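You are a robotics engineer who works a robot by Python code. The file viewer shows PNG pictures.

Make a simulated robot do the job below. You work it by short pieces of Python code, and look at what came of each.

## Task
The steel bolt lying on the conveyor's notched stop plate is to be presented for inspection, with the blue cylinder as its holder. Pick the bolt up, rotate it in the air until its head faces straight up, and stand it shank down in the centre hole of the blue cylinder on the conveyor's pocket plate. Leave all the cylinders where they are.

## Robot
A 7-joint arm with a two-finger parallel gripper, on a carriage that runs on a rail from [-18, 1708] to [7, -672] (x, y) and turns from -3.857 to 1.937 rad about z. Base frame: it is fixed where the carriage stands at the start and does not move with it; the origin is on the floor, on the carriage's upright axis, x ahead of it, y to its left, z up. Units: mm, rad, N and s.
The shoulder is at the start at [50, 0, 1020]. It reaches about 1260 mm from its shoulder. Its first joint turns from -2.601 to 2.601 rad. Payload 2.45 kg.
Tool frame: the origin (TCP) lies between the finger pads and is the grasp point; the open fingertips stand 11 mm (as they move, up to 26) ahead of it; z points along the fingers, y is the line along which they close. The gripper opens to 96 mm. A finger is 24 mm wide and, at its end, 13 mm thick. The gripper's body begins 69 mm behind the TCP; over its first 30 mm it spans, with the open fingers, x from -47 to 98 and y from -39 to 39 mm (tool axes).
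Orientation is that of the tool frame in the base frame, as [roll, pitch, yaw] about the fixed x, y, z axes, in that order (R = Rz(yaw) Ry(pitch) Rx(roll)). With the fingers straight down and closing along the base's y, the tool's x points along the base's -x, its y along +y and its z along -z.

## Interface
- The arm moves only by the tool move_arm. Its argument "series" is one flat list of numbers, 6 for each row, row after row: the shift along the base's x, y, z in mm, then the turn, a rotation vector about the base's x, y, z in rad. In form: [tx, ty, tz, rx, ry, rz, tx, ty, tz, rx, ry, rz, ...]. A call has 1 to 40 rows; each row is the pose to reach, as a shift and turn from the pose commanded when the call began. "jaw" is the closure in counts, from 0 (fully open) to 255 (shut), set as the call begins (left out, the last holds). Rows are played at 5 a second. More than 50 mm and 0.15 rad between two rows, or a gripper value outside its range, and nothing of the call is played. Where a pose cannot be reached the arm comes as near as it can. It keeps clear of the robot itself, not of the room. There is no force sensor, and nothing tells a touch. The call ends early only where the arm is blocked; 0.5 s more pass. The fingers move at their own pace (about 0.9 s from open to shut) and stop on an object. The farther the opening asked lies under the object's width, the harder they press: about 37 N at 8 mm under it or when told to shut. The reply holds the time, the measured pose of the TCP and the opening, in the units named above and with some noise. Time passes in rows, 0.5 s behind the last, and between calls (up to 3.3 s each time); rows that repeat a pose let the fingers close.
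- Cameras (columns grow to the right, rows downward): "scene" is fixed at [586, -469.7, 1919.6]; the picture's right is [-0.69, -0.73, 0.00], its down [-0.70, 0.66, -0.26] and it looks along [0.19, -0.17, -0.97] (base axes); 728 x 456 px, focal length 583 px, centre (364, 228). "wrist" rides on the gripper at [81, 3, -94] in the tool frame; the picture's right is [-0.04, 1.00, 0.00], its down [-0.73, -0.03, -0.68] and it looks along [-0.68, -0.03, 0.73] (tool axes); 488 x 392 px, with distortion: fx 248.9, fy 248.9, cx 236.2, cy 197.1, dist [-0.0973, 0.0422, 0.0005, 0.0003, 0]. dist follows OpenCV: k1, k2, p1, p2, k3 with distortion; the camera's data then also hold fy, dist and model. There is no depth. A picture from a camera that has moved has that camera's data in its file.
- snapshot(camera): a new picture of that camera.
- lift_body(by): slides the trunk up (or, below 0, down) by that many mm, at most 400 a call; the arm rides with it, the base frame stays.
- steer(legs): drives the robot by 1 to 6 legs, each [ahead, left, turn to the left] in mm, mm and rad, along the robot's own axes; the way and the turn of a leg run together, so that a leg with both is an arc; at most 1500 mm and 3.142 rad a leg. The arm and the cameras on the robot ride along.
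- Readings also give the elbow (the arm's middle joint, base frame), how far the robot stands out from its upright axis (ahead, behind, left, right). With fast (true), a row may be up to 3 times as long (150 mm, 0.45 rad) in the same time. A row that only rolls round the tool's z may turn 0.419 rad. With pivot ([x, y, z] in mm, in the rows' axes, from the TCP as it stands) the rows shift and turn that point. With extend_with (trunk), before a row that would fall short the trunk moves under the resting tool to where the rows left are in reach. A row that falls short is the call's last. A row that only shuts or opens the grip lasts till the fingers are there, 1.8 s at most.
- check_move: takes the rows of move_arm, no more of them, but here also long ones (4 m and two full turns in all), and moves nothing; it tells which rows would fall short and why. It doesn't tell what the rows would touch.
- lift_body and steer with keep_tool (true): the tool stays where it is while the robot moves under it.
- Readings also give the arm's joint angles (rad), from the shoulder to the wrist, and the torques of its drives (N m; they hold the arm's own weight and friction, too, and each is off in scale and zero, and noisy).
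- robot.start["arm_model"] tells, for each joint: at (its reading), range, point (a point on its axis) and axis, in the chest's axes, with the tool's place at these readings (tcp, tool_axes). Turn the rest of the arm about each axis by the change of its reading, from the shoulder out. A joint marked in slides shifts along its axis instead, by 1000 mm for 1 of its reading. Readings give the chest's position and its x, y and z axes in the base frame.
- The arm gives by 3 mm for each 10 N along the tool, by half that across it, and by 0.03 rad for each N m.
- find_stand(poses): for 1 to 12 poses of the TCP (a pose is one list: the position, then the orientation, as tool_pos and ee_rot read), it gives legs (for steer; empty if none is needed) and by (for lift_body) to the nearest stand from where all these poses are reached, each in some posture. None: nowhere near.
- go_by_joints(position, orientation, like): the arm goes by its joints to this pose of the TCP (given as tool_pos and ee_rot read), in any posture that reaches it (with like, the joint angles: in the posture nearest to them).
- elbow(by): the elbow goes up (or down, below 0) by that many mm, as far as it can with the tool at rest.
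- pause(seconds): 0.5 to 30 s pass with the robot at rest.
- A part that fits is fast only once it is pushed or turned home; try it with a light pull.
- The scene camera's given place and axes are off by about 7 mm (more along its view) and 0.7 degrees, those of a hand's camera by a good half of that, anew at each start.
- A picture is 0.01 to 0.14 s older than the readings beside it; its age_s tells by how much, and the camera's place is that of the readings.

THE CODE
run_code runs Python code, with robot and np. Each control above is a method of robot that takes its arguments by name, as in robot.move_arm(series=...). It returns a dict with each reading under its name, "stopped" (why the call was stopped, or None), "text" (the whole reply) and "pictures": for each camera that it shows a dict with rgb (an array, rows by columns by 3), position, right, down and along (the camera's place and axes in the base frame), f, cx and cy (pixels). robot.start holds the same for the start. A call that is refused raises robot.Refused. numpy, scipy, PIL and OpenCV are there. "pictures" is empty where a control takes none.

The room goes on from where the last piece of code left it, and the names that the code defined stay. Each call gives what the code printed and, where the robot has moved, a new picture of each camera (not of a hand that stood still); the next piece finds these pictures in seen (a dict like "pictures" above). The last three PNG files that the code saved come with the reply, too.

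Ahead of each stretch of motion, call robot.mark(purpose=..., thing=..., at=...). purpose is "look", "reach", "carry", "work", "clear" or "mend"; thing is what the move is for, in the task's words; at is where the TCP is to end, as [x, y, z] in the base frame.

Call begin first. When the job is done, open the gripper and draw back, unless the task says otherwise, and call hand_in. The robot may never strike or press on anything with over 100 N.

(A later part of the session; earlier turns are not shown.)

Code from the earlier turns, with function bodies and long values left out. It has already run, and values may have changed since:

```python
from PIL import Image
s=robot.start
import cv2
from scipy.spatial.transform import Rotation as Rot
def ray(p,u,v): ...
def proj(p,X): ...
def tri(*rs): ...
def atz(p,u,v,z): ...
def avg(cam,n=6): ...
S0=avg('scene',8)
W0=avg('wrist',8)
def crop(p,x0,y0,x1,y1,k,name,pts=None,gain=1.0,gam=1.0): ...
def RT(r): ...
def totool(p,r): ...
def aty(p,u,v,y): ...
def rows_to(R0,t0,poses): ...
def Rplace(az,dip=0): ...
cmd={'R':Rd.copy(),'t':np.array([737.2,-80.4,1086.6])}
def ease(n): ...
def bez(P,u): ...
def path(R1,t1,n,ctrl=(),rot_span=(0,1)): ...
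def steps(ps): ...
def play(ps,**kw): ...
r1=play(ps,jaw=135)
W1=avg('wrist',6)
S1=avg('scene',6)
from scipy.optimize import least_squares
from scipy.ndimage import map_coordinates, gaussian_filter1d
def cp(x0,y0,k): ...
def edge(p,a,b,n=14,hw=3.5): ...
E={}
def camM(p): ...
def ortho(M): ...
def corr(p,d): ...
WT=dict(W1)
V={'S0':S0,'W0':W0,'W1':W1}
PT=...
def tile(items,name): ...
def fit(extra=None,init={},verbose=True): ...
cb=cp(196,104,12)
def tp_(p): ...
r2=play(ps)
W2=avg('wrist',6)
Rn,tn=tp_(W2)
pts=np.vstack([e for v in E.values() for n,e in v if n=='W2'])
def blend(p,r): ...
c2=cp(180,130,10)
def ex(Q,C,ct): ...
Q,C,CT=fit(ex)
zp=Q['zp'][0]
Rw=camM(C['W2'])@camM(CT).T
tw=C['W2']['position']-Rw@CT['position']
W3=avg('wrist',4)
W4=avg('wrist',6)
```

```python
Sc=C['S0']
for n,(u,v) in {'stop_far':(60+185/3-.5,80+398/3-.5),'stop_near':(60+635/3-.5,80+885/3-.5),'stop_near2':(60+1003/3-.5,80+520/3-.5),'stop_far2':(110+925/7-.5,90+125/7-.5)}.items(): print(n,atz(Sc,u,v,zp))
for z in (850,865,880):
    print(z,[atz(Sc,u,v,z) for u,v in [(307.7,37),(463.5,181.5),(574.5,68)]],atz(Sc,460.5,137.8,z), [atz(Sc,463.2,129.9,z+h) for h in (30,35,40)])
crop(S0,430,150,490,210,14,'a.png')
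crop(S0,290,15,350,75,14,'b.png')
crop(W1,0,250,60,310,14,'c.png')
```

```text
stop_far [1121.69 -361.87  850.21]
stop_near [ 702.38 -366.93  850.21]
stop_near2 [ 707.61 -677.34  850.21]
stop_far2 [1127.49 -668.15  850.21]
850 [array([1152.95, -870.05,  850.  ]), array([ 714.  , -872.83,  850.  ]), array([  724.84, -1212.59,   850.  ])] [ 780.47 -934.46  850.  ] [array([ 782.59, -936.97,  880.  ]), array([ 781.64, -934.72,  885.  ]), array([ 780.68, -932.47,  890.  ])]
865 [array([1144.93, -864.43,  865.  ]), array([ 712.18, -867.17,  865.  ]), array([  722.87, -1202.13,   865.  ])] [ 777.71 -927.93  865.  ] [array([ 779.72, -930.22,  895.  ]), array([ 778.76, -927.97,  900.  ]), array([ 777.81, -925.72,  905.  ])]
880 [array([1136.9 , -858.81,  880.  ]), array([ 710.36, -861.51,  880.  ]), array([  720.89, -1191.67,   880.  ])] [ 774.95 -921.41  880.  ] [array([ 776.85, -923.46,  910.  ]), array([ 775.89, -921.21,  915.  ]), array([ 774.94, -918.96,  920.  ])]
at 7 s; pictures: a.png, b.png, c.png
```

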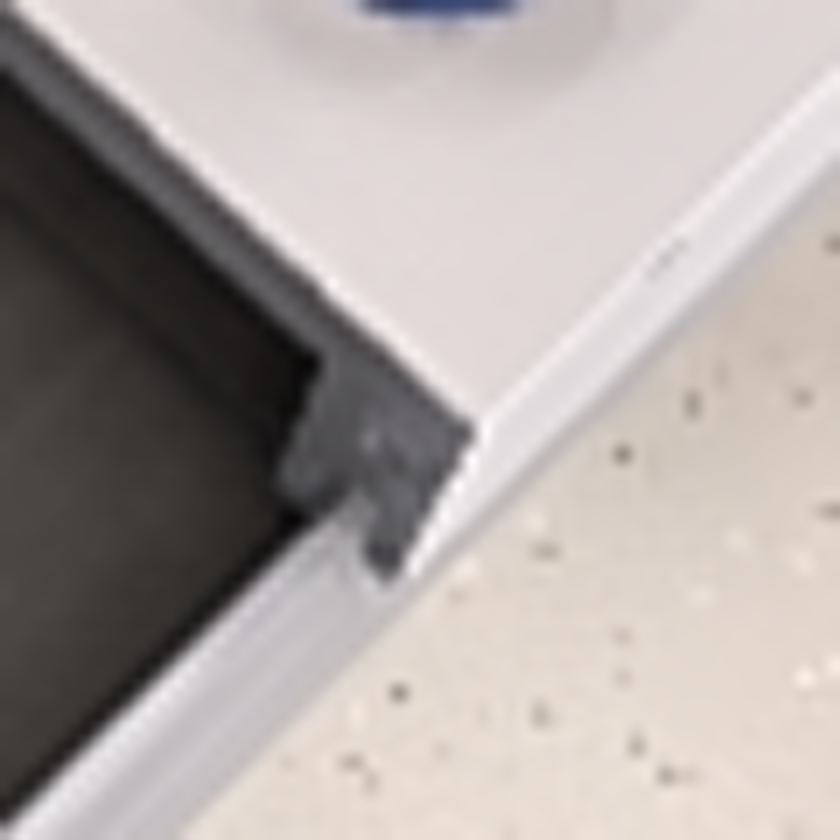

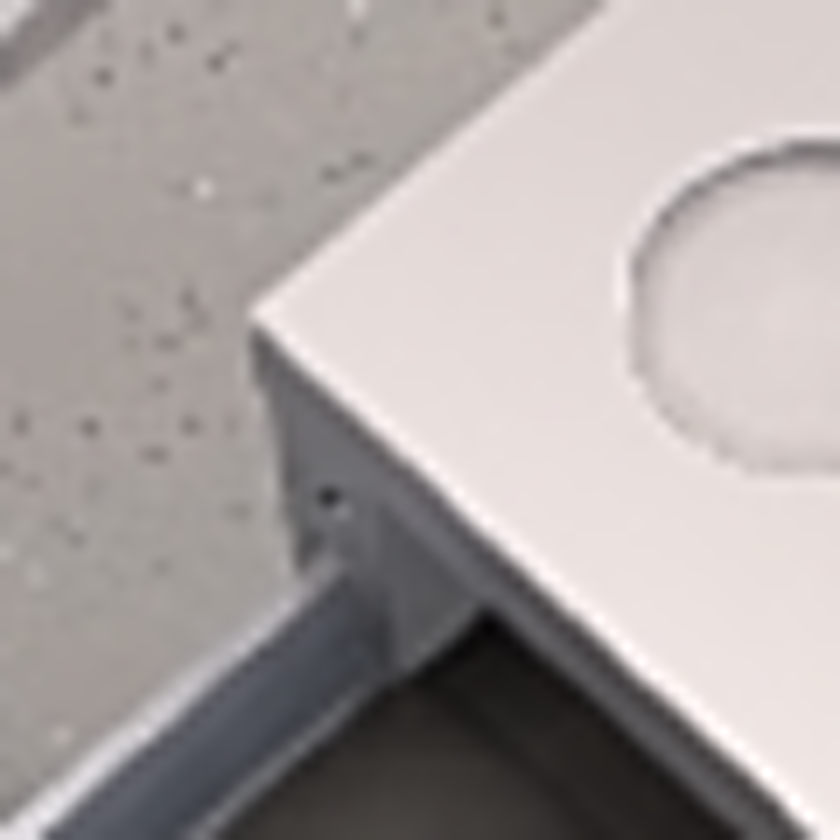

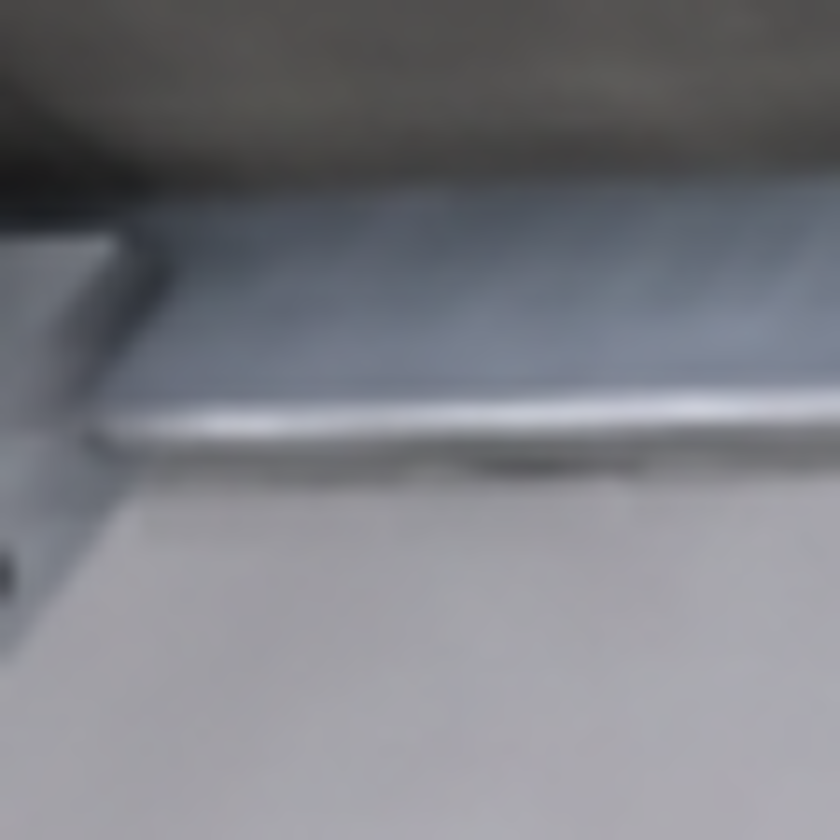

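```python
tipT=np.array([-59.,0,24.1]); headT=np.array([-2.7,0,20.4])
Rp=Rplace(-90,3.75)
tgt=np.array([774.5,-918,968.])-Rp@tipT; print(tgt, Rp@(headT-tipT))
ps=path(Rp,tgt,28,ctrl=[cmd['t']+[0,0,170],np.array([790,-720,1075.])],rot_span=(.12,1)); print(steps(ps))
keyp=np.array([tipT,[-47,39,-69],[-47,-39,-69],[98,39,-69],[98,-39,-69],[110,0,-94],[0,0,26],[-45,0,-217]])
for R,t in ps[::2]:
    K=keyp@R.T+t; i=K[:,2].argmin(); print(t,i,K[i])
ck=robot.check_move(series=rows_to(cmd['R'],cmd['t'],ps+[(Rp,tgt-[0,0,95])])); print(ck['text'])
if 'every row' in ck['text']:
    robot.mark(purpose='carry',thing='steel bolt',at=[float(tgt[0]),float(tgt[1]),float(tgt[2]-85)])
    r5=play(ps)
    W5=avg('wrist',6); S5=avg('scene',6)
    crop(W5,170,140,300,310,6,'a.png')
    crop(S5,340,60,540,300,4,'b.png')
```

```text
[ 774.5  -897.81 1028.45] [-0.    0.01 56.42]
(np.float64(30.014004672615087), 0.13290169670831375)
[ 862.14 -456.5   880.67] 6 [ 862.14 -456.5   854.67]
[ 861.95 -457.21  894.  ] 6 [ 861.95 -457.21  868.  ]
[ 860.64 -462.07  919.52] 6 [ 860.3  -462.39  893.52]
[ 856.57 -477.44  953.26] 0 [ 913.98 -477.95  925.58]
[ 848.64 -508.3   987.47] 0 [ 903.41 -506.16  954.96]
[ 837.53 -553.25 1015.16] 0 [ 887.81 -548.59  976.28]
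[ 824.9  -607.1  1034.07] 0 [ 868.63 -601.1   988.09]
[ 812.24 -664.75 1044.8 ] 0 [ 847.7  -659.46  992.11]
[ 800.67 -721.97 1048.78] 0 [ 827.06 -719.68  990.82]
[ 791.   -775.16 1047.67] 0 [ 808.7  -777.72  986.5 ]
[ 783.66 -821.3  1043.25] 0 [ 794.08 -829.56  980.92]
[ 778.71 -857.93 1037.4 ] 0 [ 783.8  -871.57  975.35]
[ 775.87 -883.27 1032.05] 0 [ 777.63 -900.99  970.86]
[ 774.64 -896.18 1028.87] 0 [ 774.83 -916.1   968.33]
every row is in reach
t: 13.3
tool_pos: [773.6, -897.8, 1027.4]
ee_rot: [3.122, -1.507, -1.547]
width: 19.1
joint angles: [0.756, 1.592, 0.265, 0.269, -1.461, -0.817, -1.663]
joint torques: [0.39, 33.63, 2.75, 1.45, -1.28, 0.03, -0.03]
elbow: [698.1, -613.9, 1035.5]
joints allow a turn about the tool's z of: [4.538, -1.222]
trunk travel left (down, up): [-525.0, 185.0]
robot x, y, heading: [-1.0, 1.1, -0.0]
stands out: [814.0, 219.0, 1920.0, 925.0]
chest position: [1.1, -0.1, 1021.1]
chest axes: [[1.0, 0.0, 0.0], [0.0, 1.0, 0.0], [0.0, 0.0, 1.0]]
err [-0.9   0.01 -1.05] [-0.1   0.07  0.24]
at 13 s; pictures: scene, wrist, a.png, b.png
```

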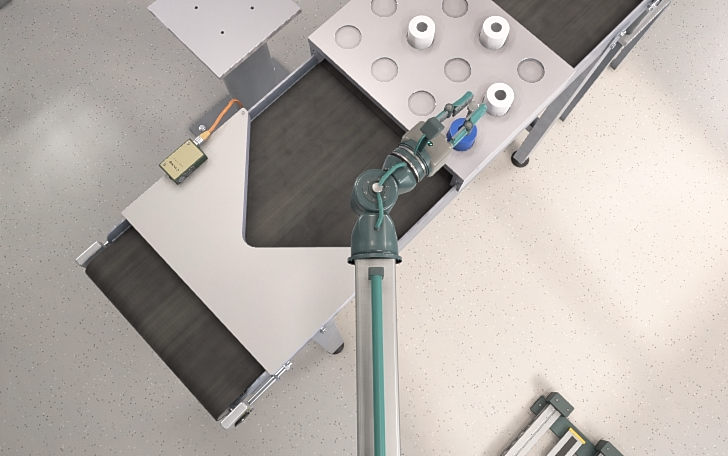

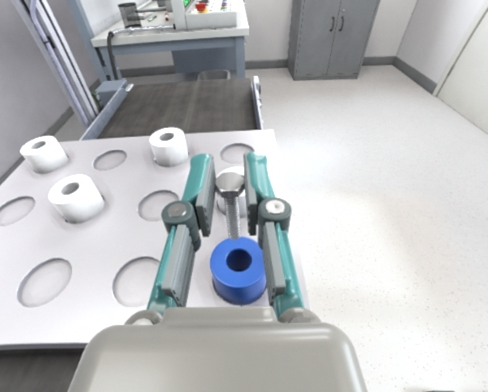

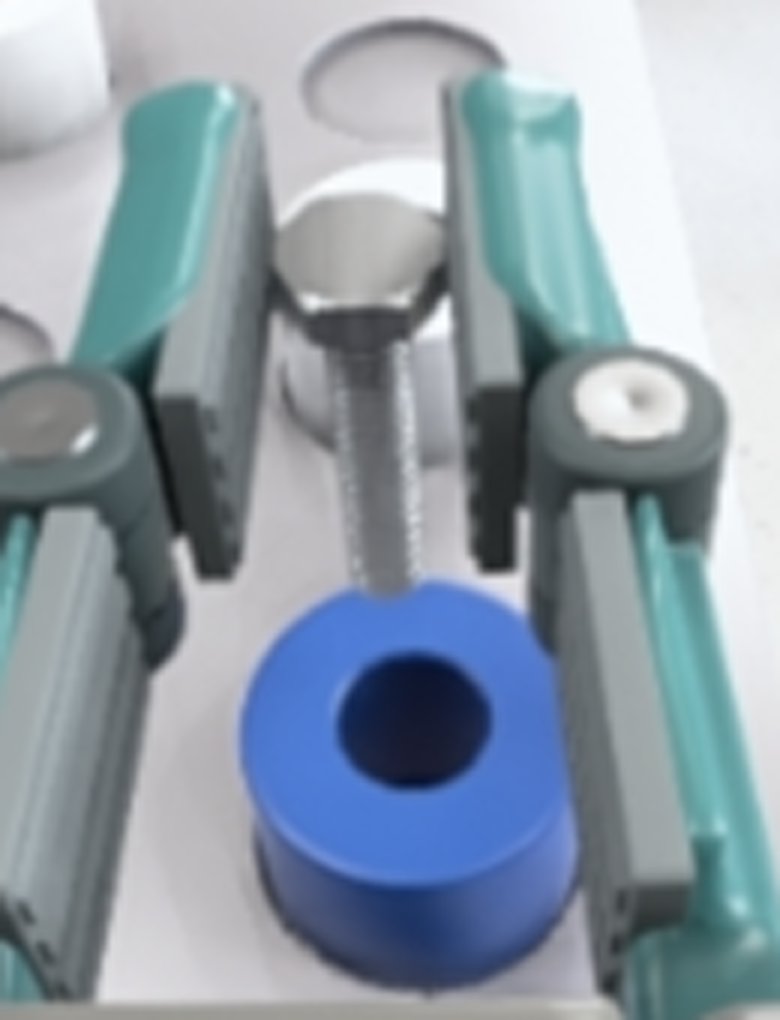

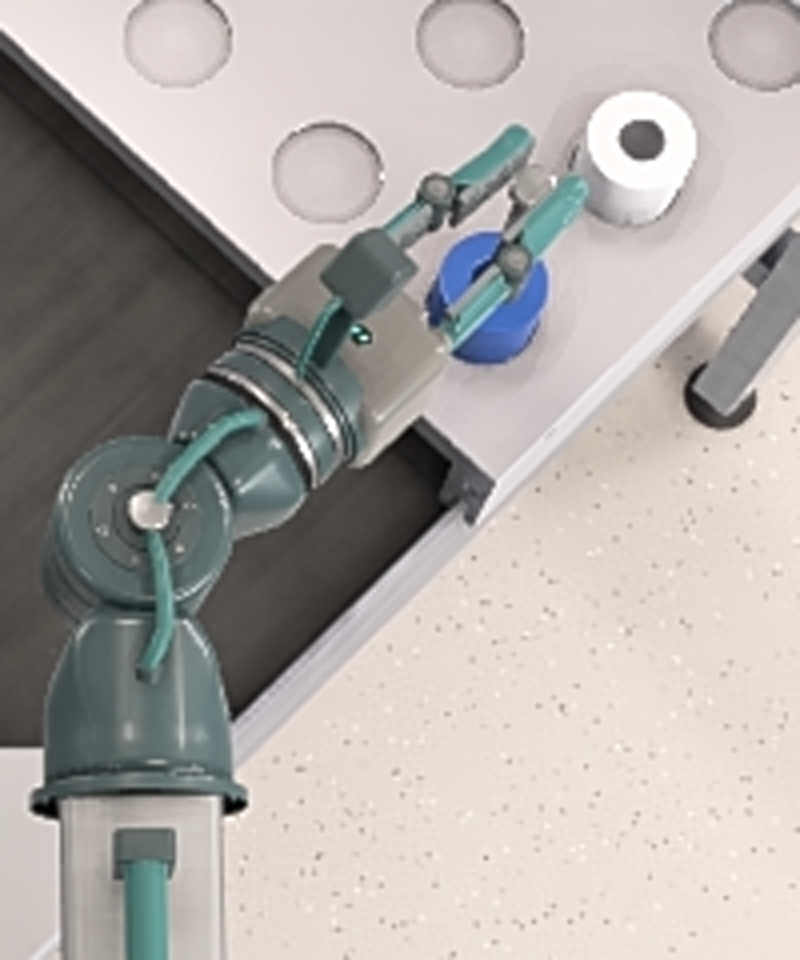

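```python
V['W5']=blend(W5,r5); V['S5']=S5
def ring(p,c,rx,ry,angs,hw=2.5,ch=None):
    g=p['rgb'].astype(float); g=g.mean(2) if ch is None else g[...,ch]
    ss=np.arange(-hw,hw+.01,.05); out=[]
    for a in np.radians(angs):
        q=np.array([c[0]+rx*np.cos(a),c[1]+ry*np.sin(a)]); nn=np.array([np.cos(a)/rx,np.sin(a)/ry]); nn/=np.linalg.norm(nn)
        pr=map_coordinates(g,[q[1]+ss*nn[1],q[0]+ss*nn[0]],order=3); gr=np.abs(np.gradient(gaussian_filter1d(pr,6))); out.append(q+ss[gr.argmax()]*nn)
    return np.array(out)
c5=cp(170,140,6)
RG={'hole':[('W5',ring(W5,c5(414,720),12.8,11.5,range(0,360,20),ch=2)),('S0',ring(S0,cp(440,108,20)(476,448),6,5.7,range(0,360,20),hw=1.5,ch=2))],
'outer':[('W5',ring(W5,c5(410,731),28.3,25.3,list(range(40,250,15))+[280,295,310],ch=2)),('S0',ring(S0,cp(440,108,20)(471,448),13.5,12.6,list(range(190,380,15)),hw=1.5,ch=0))]}
crop(W5,200,230,280,310,11,'a.png',pts=np.vstack([e for v in RG.values() for n,e in v if n=='W5']))
crop(S0,440,108,486,158,16,'b.png',pts=np.vstack([e for v in RG.values() for n,e in v if n=='S0']))
crop(W5,0,115,290,355,4,'c.png')
```

```text
at 13 s; pictures: a.png, b.png, c.png
```

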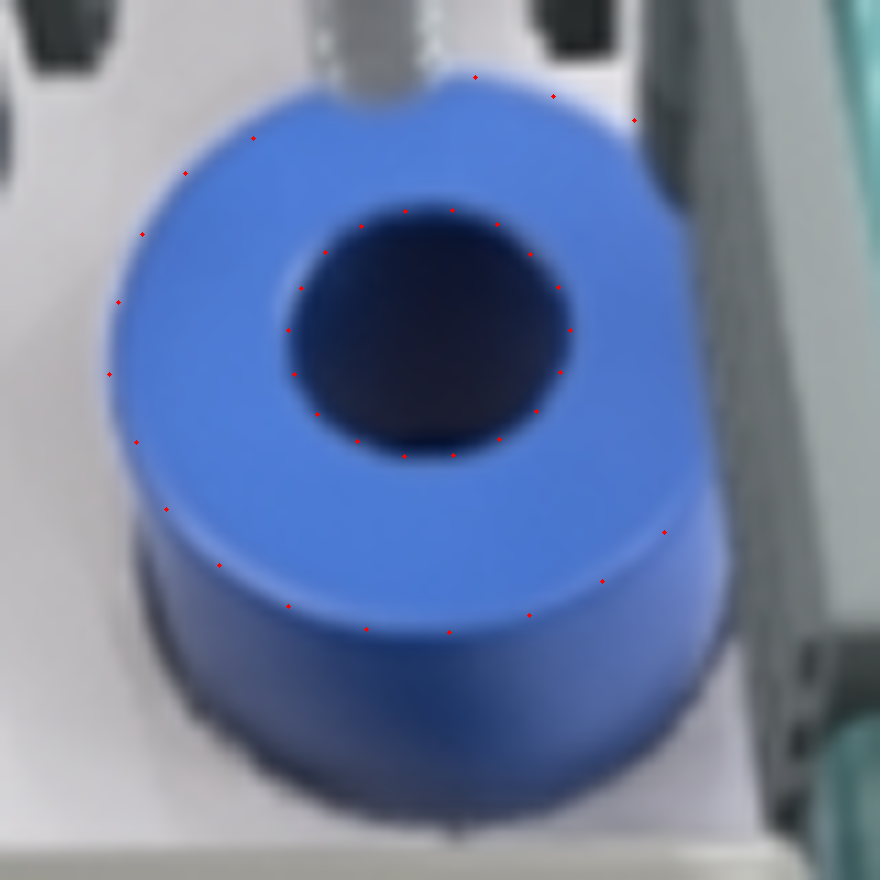

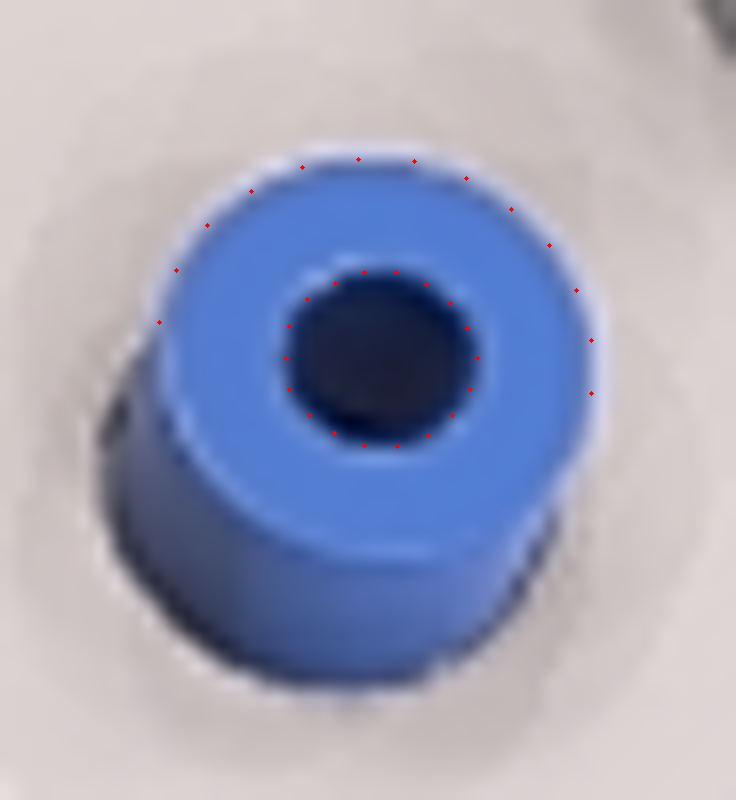

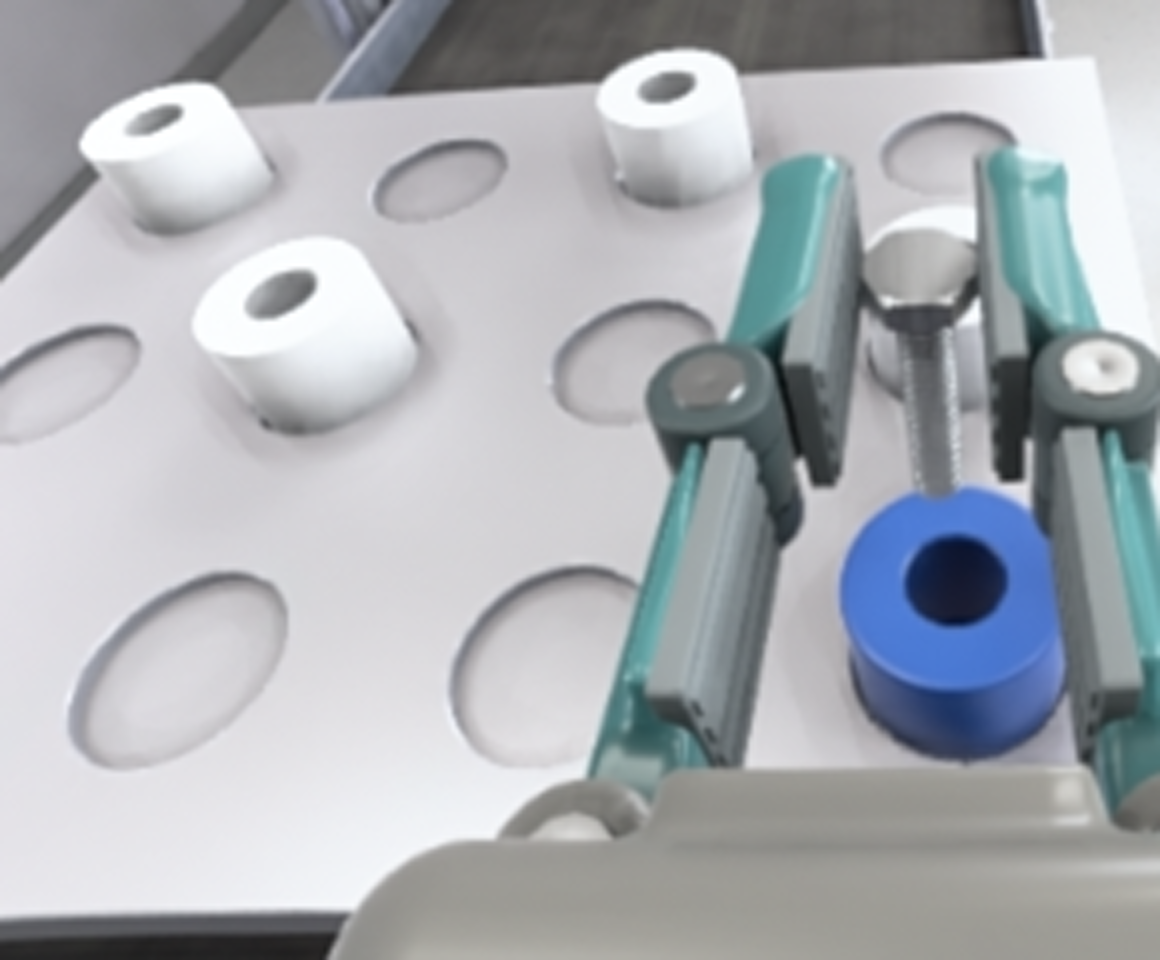

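```python
cw=cp(0,115,4); cs5=cp(340,60,4)
PT['wc1']={'W5':cw(281,294),'S0':(421.7,26.3)}
PT['wc2']={'W5':cw(667,87),'S0':(496,26.7)}
PT['pk1']={'W5':cw(180,664),'S0':(384.2,69.4)}
PT['pk2']={'W5':cw(440,179),'S0':(454.6,5.4)}
PT['pc']={'W5':cw(1092,58),'S0':(574.3,67.8)}
def ex2(Q,C,ct):
    o=ex(Q,C,ct); cx,cy,cz,rh,ro=Q['cyl']
    for k,rr in (('hole',rh),('outer',ro)):
        for n,e in RG[k]:
            X=np.array([atz(C[n],*uv,cz) for uv in e]); sc_=np.linalg.norm(C[n]['position']-[cx,cy,cz])/C[n]['f']
            o[k+n]=(np.hypot(X[:,0]-cx,X[:,1]-cy)-rr)/sc_/.8
    o['samez']=np.array([Q['wc1'][2]-cz,Q['wc2'][2]-cz,Q['pk1'][2]-Q['zq'][0],Q['pk2'][2]-Q['zq'][0],Q['pc'][2]-Q['zq'][0]])/.5
    Rw=camM(C['W5'])@camM(ct).T; tw=C['W5']['position']-Rw@ct['position']
    px,py,pz=Q['pin']; X=np.array([[px,sy*(9.6+py),27+pz] for sy in(-1,1)])@Rw.T+tw
    o['pinS']=((proj(C['S5'],X)-np.array([cs5(435,188),cs5(515,259)]))/.7).ravel()
    return o
Q,C,CT=fit(ex2,init={'cyl':[774,-918,922,11,25],'zq':[887]})
def truetool(n):
    Rw=camM(C[n])@camM(CT).T; return Rw,C[n]['position']-Rw@CT['position']
Rw,tw=truetool('W5'); print(tw, 'tip',tw+Rw@tipT,'axis',Rw@(headT-tipT))
tile([(W4,200,150,260,250,8),(W5,200,150,260,250,8)],'a.png')
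```

```text
dw [ 5.27 -4.93 -8.9  -0.07 -0.18  0.32] +- [0.25 0.56 1.13 0.14 0.11 0.07]
ds [ 5.59 -3.02  4.95 -0.29  0.44  0.78] +- [3.86 3.64 2.05 0.19 0.21 0.12]
zp [849.89] +- [1.24]
pad [11.52 42.09 -0.05  1.28] +- [0.17 0.46 0.29 0.31]
zt0 [11.1] +- [0.53]
pin [ 12.9   12.84 -45.66] +- [0.6  0.41 0.73]
wzt0 [95.87] +- [0.29]
zt1 [25.16] +- [0.57]
wzt1 [44.96] +- [0.27]
eW0 [ 0.05  0.01  0.01 -0.02  0.01 -0.02] +- [0.39 0.39 0.39 0.08 0.08 0.08]
eW1 [-0.15  0.48 -0.08 -0.06 -0.05  0.  ] +- [0.34 0.39 0.36 0.08 0.08 0.08]
eW2 [ 0.06 -0.39  0.07  0.03  0.01 -0.02] +- [0.33 0.38 0.36 0.09 0.08 0.08]
eW5 [ 0.04  0.08 -0.01  0.04 -0.03 -0.04] +- [0.39 0.4  0.4  0.1  0.1  0.09]
screw [1118.87 -662.96  849.83] +- [1.83 1.2  1.5 ]
sA [1130.66 -542.11  874.53] +- [2.06 1.   1.72]
sB [1129.72 -481.62  874.65] +- [2.06 0.89 1.69]
l1 [1095.67 -548.75  872.42] +- [1.96 1.   1.73]
l2 [1093.44 -476.7   873.44] +- [2.28 0.84 1.9 ]
flat [ 868.25 -456.11  867.12] +- [1.03 0.45 1.47]
h1 [1387.07 -887.44  694.38] +- [4.19 2.94 3.95]
h2 [1480.15 -884.47  696.25] +- [10.78  8.21  5.99]
h3 [1479.43 -790.75  696.51] +- [4.6  2.74 4.1 ]
fBL [ 871.32 -461.07  866.9 ] +- [1.11 0.47 1.53]
fBR [ 871.82 -451.35  866.63] +- [1.11 0.45 1.53]
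tiptop [ 922.87 -458.95  859.52] +- [1.42 0.52 1.53]
wc1 [  974.9  -1014.26   931.23] +- [1.62 2.12 1.9 ]
wc2 [  875.41 -1116.35   931.24] +- [1.18 2.7  1.92]
pk1 [ 972.51 -912.46  897.91] +- [1.69 1.56 2.14]
pk2 [  975.21 -1113.59   897.76] +- [1.68 2.76 2.16]
pc [  715.48 -1179.6    897.88] +- [1.26 3.09 2.14]
Lrear [  -3.13 -136.66] +- [0.   0.58]
Lnotch [-2.34 -3.45] +- [0.   0.96]
cyl [ 772.17 -915.67  931.22   10.96   24.74] +- [0.54 1.45 1.9  0.17 0.26]
zq [897.85] +- [2.13]
  res pw [ 1.5 -1.4 -2.2 -0.2 -0.5  0.9]
  res ps [ 1.1 -0.6  0.6 -0.6  0.9  1.6]
  res eW1 [-0.4  1.2 -0.2 -0.6 -0.5  0. ]
  res pc [-1.8 -0.5  0.8  2.2]
  res padzt0 [ 0.3  1.2  0.2 -1.4 -0.5 -1.1  0.   0.7  0.   1.1  0.7 -1.2  0.2 -0.5
  0.1  1.4]
  res padzt1 [ 0.8  0.4  0.  -1.3  0.4 -1.6  0.4  0.6  0.2  0.8  0.5 -0.1 -0.2 -0.6
  0.   0.8]
  res pinzt1 [-0.2 -0.5 -0.2  1. ]
  res outerW5 0.6877237207633377
[ 774.13 -897.97 1027.13] tip [ 774.13 -918.25  966.71] axis [ 0.07  0.09 56.42]
at 13 s; pictures: a.png
```

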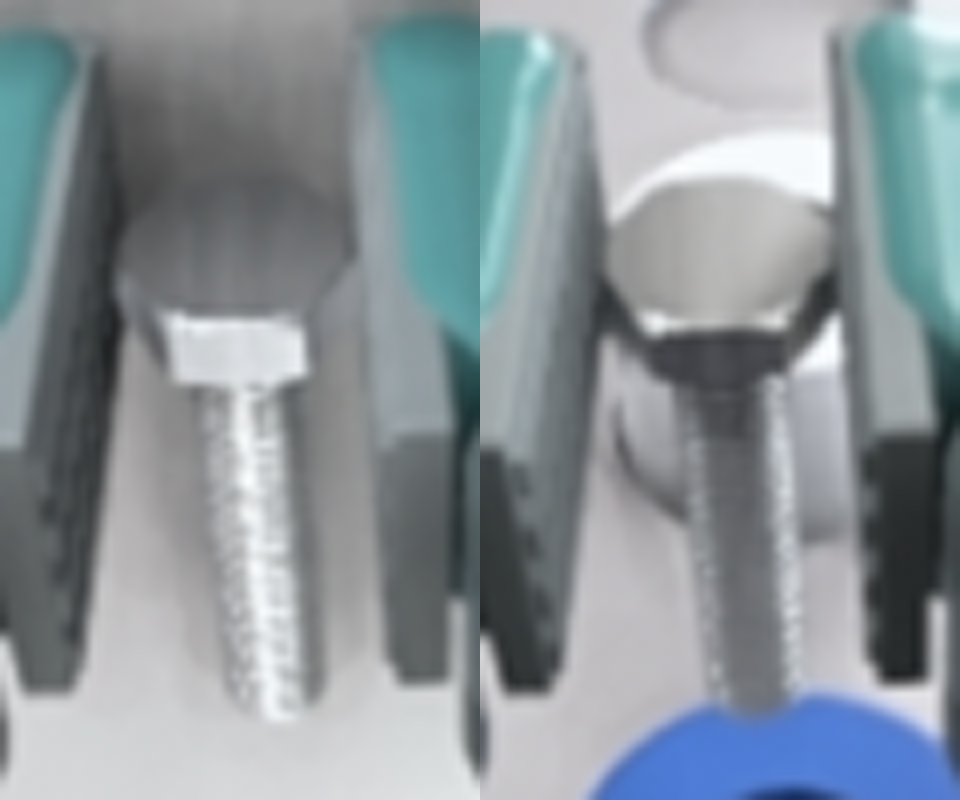

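```python
def avgf(cam,n): return np.mean([robot.snapshot(camera=cam)['pictures'][cam]['rgb'].astype(float) for i in range(n)],0)
A=avgf('wrist',16)
def enh(a,k,lo,hi): return (np.clip((cv2.resize(a,None,fx=k,fy=k,interpolation=cv2.INTER_CUBIC)-lo)/(hi-lo),0,1)*255).astype(np.uint8)
B=(S0['rgb']*8.+S1['rgb']*6.)/14
Image.fromarray(np.hstack([enh(A[243:277,222:256],16,5,70),enh(B[122:139,455:472],32,5,80)])).save('a.png')
Image.fromarray(np.hstack([enh(B[86:103,492:509],24,60,160),enh(B[18:35,413:430],24,60,160),enh(B[18:35,488:505],24,60,160)])).save('b.png')
print(A[249:272,238].round())
cx,cy,cz=Q['cyl'][:3]
for d in (25,30,33,36,40): print(d,proj(C['W5'],np.array([cx,cy-11,cz-d])),proj(C['S0'],np.array([cx+4.2,cy-10.1,cz-d])))
# pocket depth from far wall of pocket 1
crop(W5,10,250,90,315,12,'c.png')
```

```text
[[ 28.  54. 108.]
 [ 12.  29.  68.]
 [ 12.  23.  53.]
 [ 14.  22.  49.]
 [ 15.  22.  48.]
 [ 16.  23.  48.]
 [ 16.  23.  48.]
 [ 17.  24.  48.]
 [ 18.  24.  48.]
 [ 19.  25.  49.]
 [ 20.  25.  48.]
 [ 21.  25.  48.]
 [ 22.  27.  49.]
 [ 23.  27.  49.]
 [ 24.  28.  50.]
 [ 25.  28.  50.]
 [ 25.  28.  50.]
 [ 26.  29.  50.]
 [ 27.  30.  51.]
 [ 25.  29.  51.]
 [ 16.  23.  48.]
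 [  9.  24.  60.]
 [ 42.  68. 123.]]
25 [[239.38 262.43]] [[462.9  130.35]]
30 [[239.55 264.93]] [[462.45 131.45]]
33 [[239.66 266.38]] [[462.18 132.1 ]]
36 [[239.76 267.81]] [[461.92 132.75]]
40 [[239.89 269.68]] [[461.57 133.62]]
at 13 s; pictures: a.png, b.png, c.png
```

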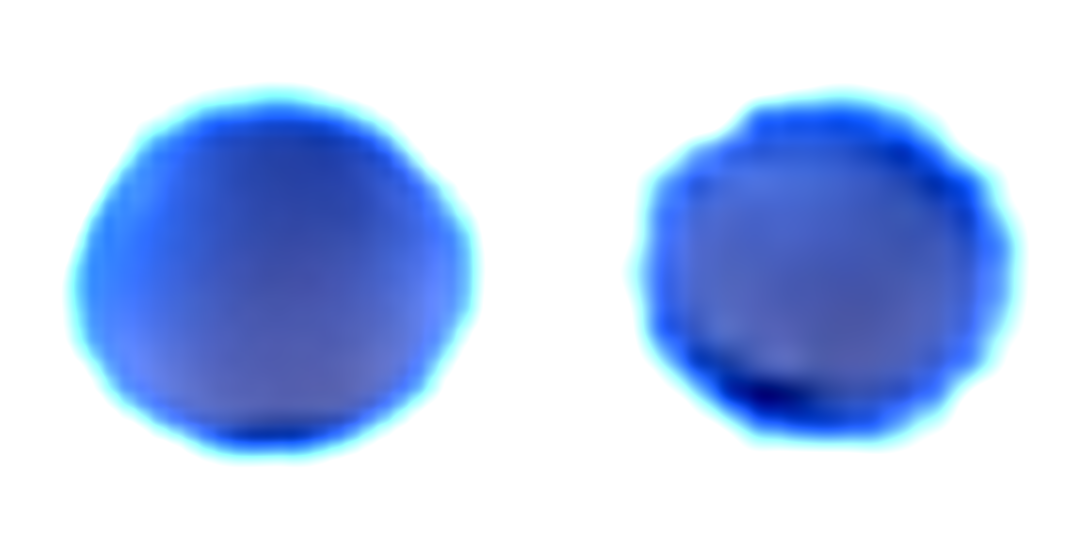

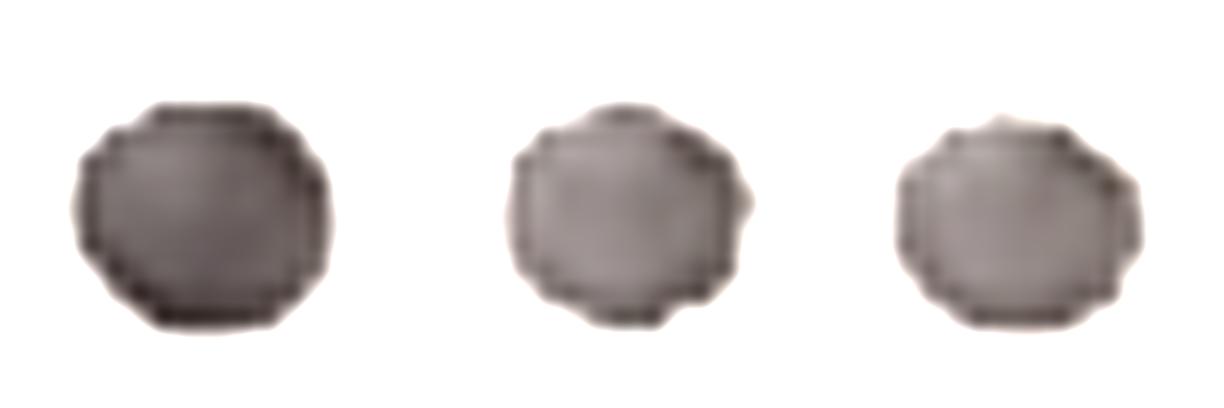

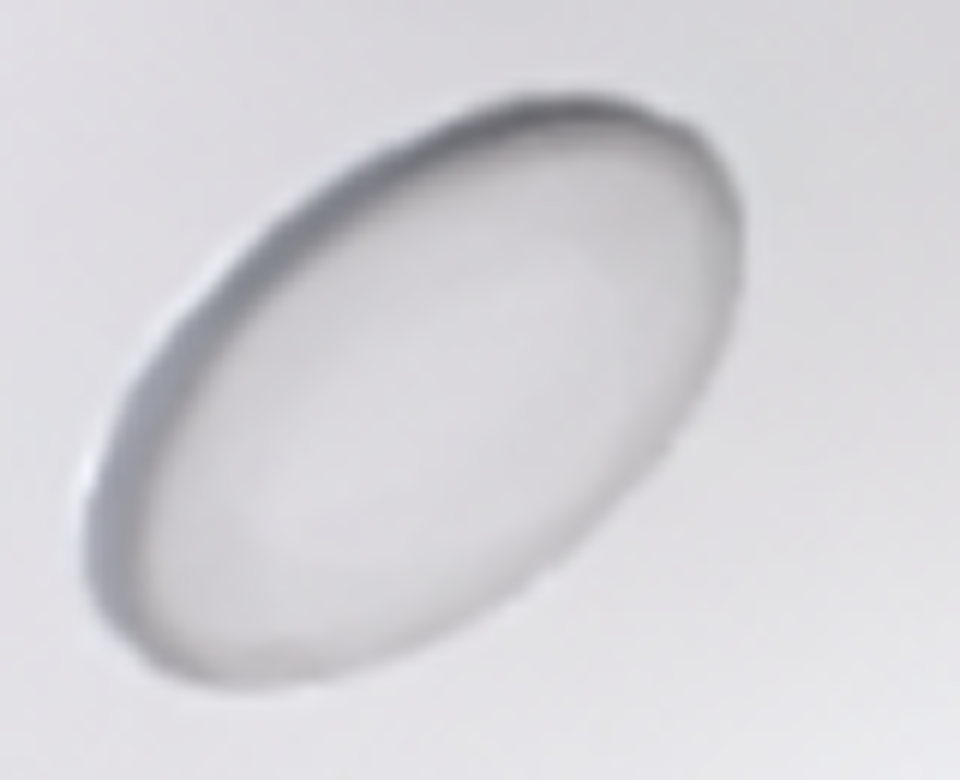

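```python
zq=Q['zq'][0]; cpk=cp(10,250,12)
rim=np.array([atz(C['W5'],*cpk(a,b),zq) for a,b in [(85,530),(150,360),(300,200),(560,92),(742,250),(640,490),(400,655),(230,692)]])
so=least_squares(lambda x:np.hypot(rim[:,0]-x[0],rim[:,1]-x[1])-x[2],[972,-912,25]); print('pocket',so.x)
for a,b in [(142,545),(192,375),(325,228),(560,125)]:
    f=lambda z:np.hypot(*(atz(C['W5'],*cpk(a,b),z[0])[:2]-so.x[:2]))-so.x[2]
    print('depth',zq-least_squares(f,[zq-4]).x[0])
print('proj tip/head',proj(CT,np.array([tipT,headT])), 'seen head',cp(200,150,8)(722-480,247),'tip',cp(200,150,8)(755-480,690))
Rw,tw=truetool('W5')
d=np.array([cx,cy,cz-33])-(tw+Rw@tipT); print(d)
t6=cmd['t']+d
ps=path(cmd['R'],t6,10,ctrl=[cmd['t']+[d[0],d[1],-10],cmd['t']+[d[0],d[1],-25]]); print(steps(ps))
robot.mark(purpose='carry',thing='steel bolt',at=[float(t6[0]),float(t6[1]),float(t6[2]-7)])
r6=play(ps)
W6=avg('wrist',6); S6=avg('scene',6)
crop(W6,170,140,300,280,7,'a.png')
crop(S6,400,80,520,200,8,'b.png')
```

```text
pocket [ 972.11 -912.76   26.55]
depth 6.899534826317677
depth 4.9365138124982195
depth 4.286949901298044
depth 4.8182184762074485
proj tip/head [[234.15 233.51]
 [229.29 179.02]] seen head (229.75, 180.375) tip (233.875, 235.75)
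[ -1.96   2.58 -68.48]
(np.float64(10.620526569070782), 8.322709953877545e-17)
t: 15.7
tool_pos: [770.5, -895.6, 960.5]
ee_rot: [3.104, -1.507, -1.533]
width: 19.1
joint angles: [0.756, 1.524, 0.264, 0.267, -1.529, -0.813, -1.567]
joint torques: [0.8, 33.46, -0.31, -1.05, -1.27, -0.01, -0.05]
elbow: [696.9, -609.8, 976.6]
joints allow a turn about the tool's z of: [4.538, -1.396]
trunk travel left (down, up): [-525.0, 185.0]
robot x, y, heading: [-1.0, 1.1, -0.0]
stands out: [808.0, 218.0, 1920.0, 922.0]
chest position: [1.1, -0.1, 1021.1]
chest axes: [[1.0, 0.0, 0.0], [0.0, 1.0, 0.0], [0.0, 0.0, 1.0]]
err [-2.04 -0.37  0.53] [-0.1   0.14  0.02]
at 16 s; pictures: scene, wrist, a.png, b.png
```

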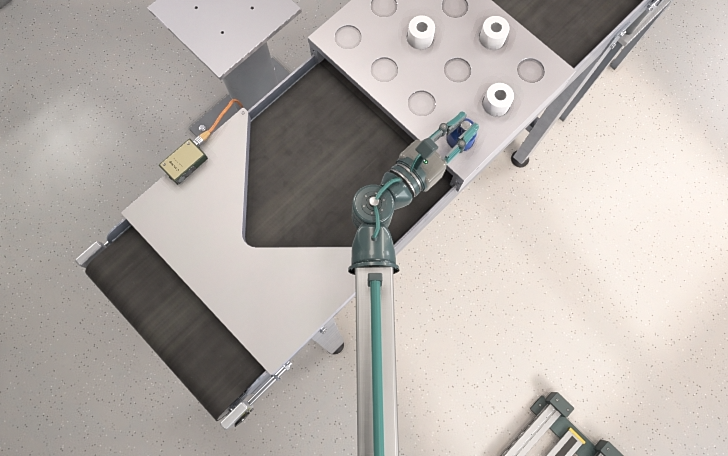

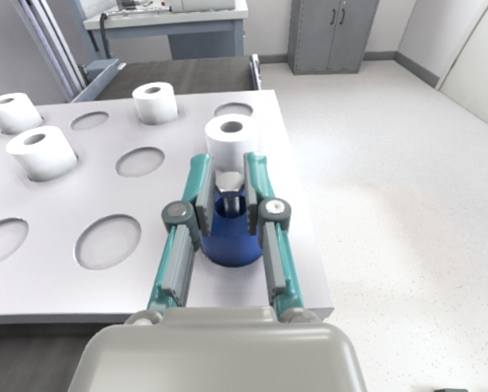

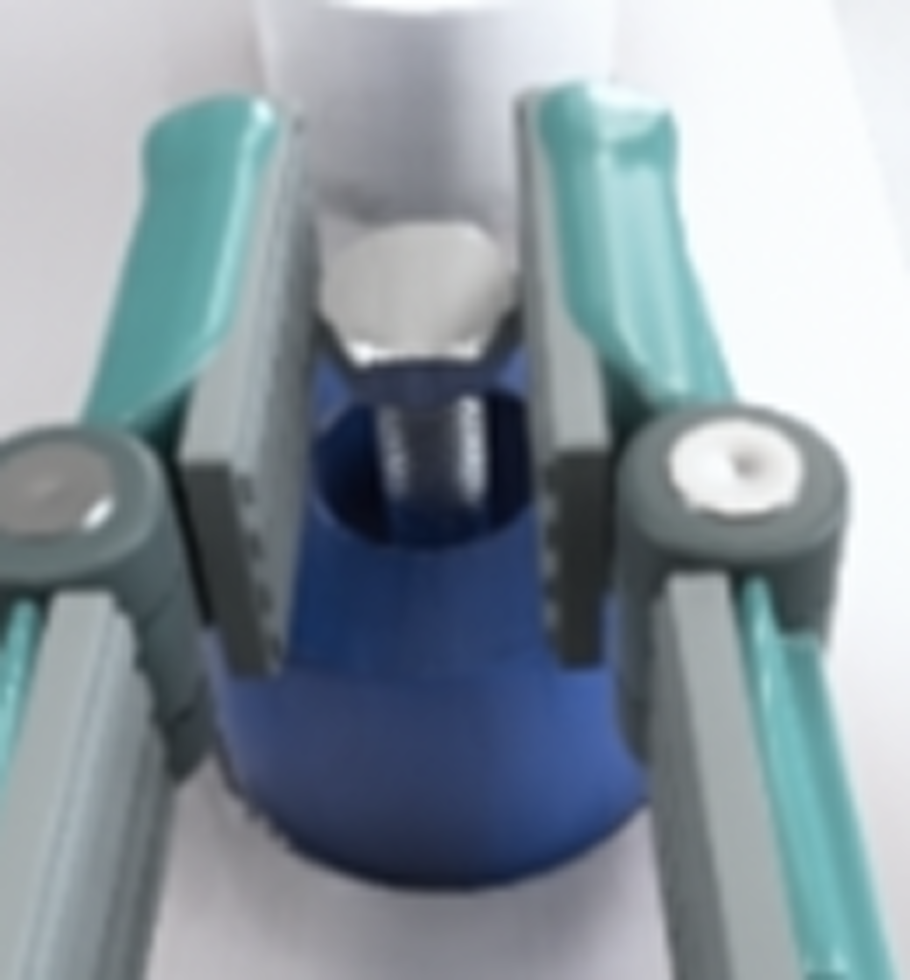

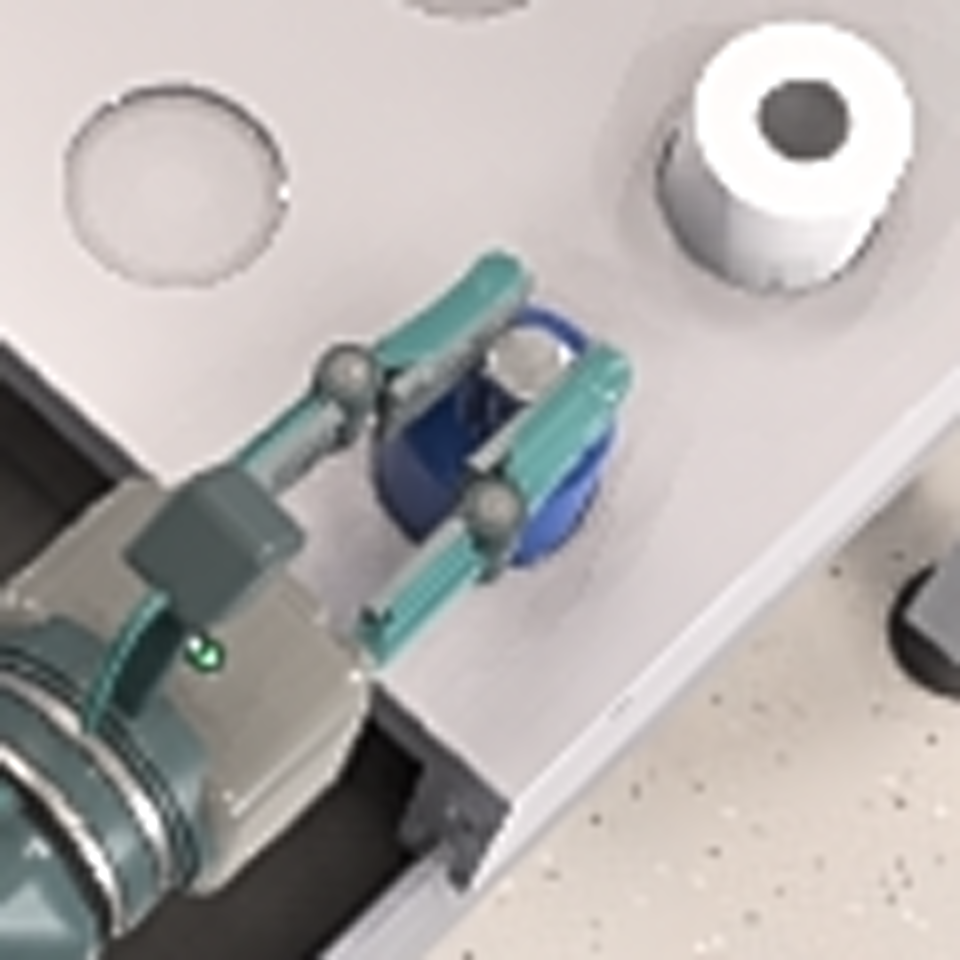

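```python
V['W6']=blend(W6,r6); c6=cp(170,140,7)
e=ring(W6,c6(428,466),16.2,11.8,[20,40,55,70,110,125,140,160,180,200,220],hw=2,ch=2)
RG['hole'].append(('W6',e))
crop(W6,200,170,265,240,12,'a.png',pts=e,gam=.6)
crop(W6,0,80,340,330,3,'b.png')
```

```text
at 16 s; pictures: a.png, b.png
```

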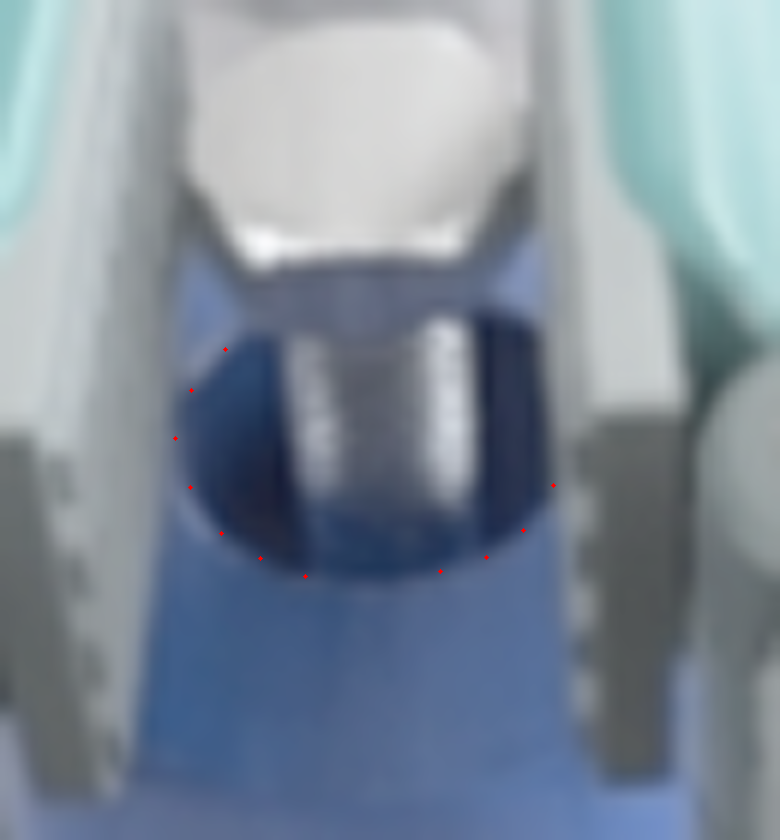

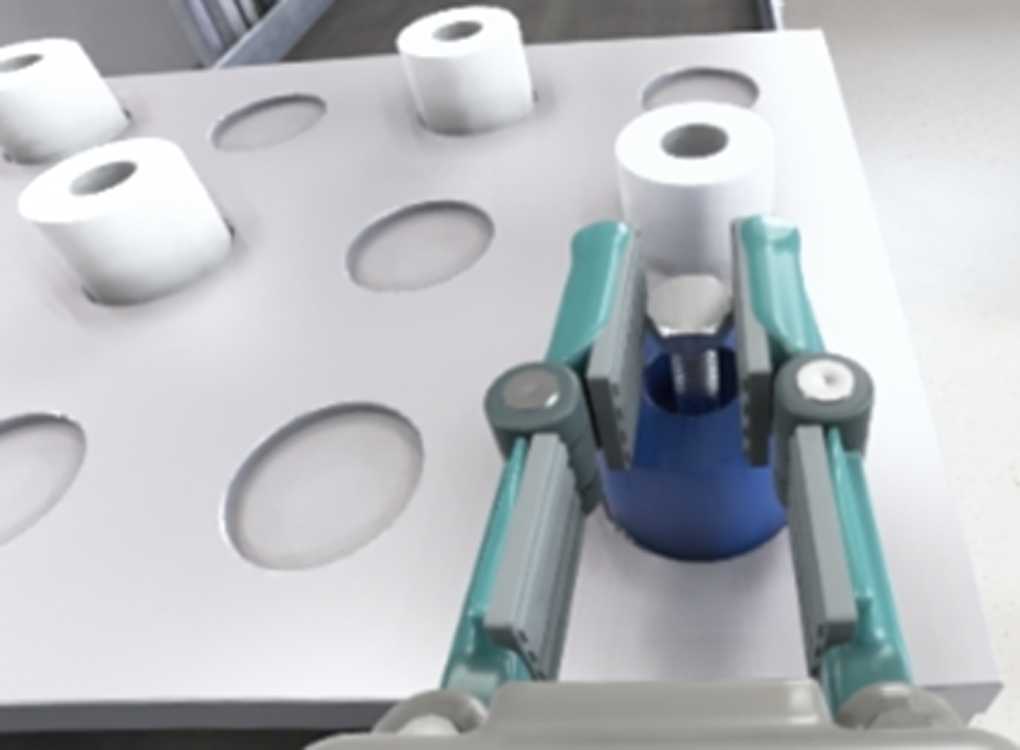

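```python
cw6=cp(0,80,3)
PT['wc1']['W6']=cw6(104,178); PT['wc2']['W6']=cw6(457,31); PT['pk2']['W6']=cw6(268,121); PT['pc']['W6']=cw6(821,30)
PT['wc3']={'W6':cw6(694,141),'S0':cp(400,80,8)(804,120)}
PT['pk3']={'W6':cw6(420,244),'S0':(457.1,69.4)}
PT['pk4']={'W6':cw6(323,481),'S0':cp(400,80,8)(177,187)}
PT['pc2']={'W6':cw6(1001,682),'S0':cp(430,150,14)(478,432)}
def ex3(Q,C,ct):
    o=ex2(Q,C,ct); o['z3']=np.array([Q['wc3'][2]-Q['cyl'][2]]+[Q[k][2]-Q['zq'][0] for k in('pk3','pk4','pc2')])/.5; return o
Q,C,CT=fit(ex3,init={'cyl':[772,-916,931,11,25],'zq':[898]},verbose=False)
for k in ('dw','cyl','zq','zp','eW6'): print(k,Q[k])
Rw,tw=truetool('W6'); print(tw,'tip',tw+Rw@tipT,'head',tw+Rw@headT)
# head position in hand: ray through head face centre, at tool z 20.4
o,d=ray(CT,*cp(200,150,8)(722-480,247)); print(o+d*(20.4-o[2])/d[2])
```

```text
dw [ 5.32 -4.95 -8.96 -0.08 -0.19  0.32]
cyl [ 771.73 -915.13  932.27   10.9    24.65]
zq [897.77]
zp [849.96]
eW6 [-0.2   0.08  0.07 -0.02 -0.05 -0.03]
[ 771.07 -895.3   959.8 ] tip [ 770.98 -915.59  899.38] head [ 771.1  -915.48  955.8 ]
[-3.77  0.2  20.4 ]
at 16 s; pictures: none, as the robot has not moved
```

```python
t7=cmd['t']+np.array([0.5,0.3,-6.5])
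robot.mark(purpose='carry',thing='steel bolt',at=[float(x) for x in t7])
r7=play(path(cmd['R'],t7,4))
W7=avg('wrist',6)
print(tp_(W7)[1])
tile([(W6,195,150,270,270,7),(W7,195,150,270,270,7)],'a.png')
```

```text
t: 16.5
tool_pos: [772.9, -895.6, 955.7]
ee_rot: [3.091, -1.513, -1.518]
width: 19.1
joint angles: [0.754, 1.518, 0.265, 0.269, -1.538, -0.813, -1.559]
joint torques: [0.02, 30.16, -0.55, -1.25, -0.76, -0.04, -0.05]
elbow: [701.0, -610.0, 971.5]
joints allow a turn about the tool's z of: [4.538, -1.396]
trunk travel left (down, up): [-525.0, 185.0]
robot x, y, heading: [-1.0, 1.1, -0.0]
stands out: [810.0, 218.0, 1920.0, 922.0]
chest position: [0.9, 0.1, 1021.2]
chest axes: [[1.0, -0.0001, 0.0002], [0.0001, 1.0, -0.0002], [-0.0002, 0.0002, 1.0]]
err [-0.14 -0.67  2.23] [-0.44  0.17  0.13]
[ 772.28 -895.3   955.77]
at 17 s; pictures: scene, wrist, a.png
```

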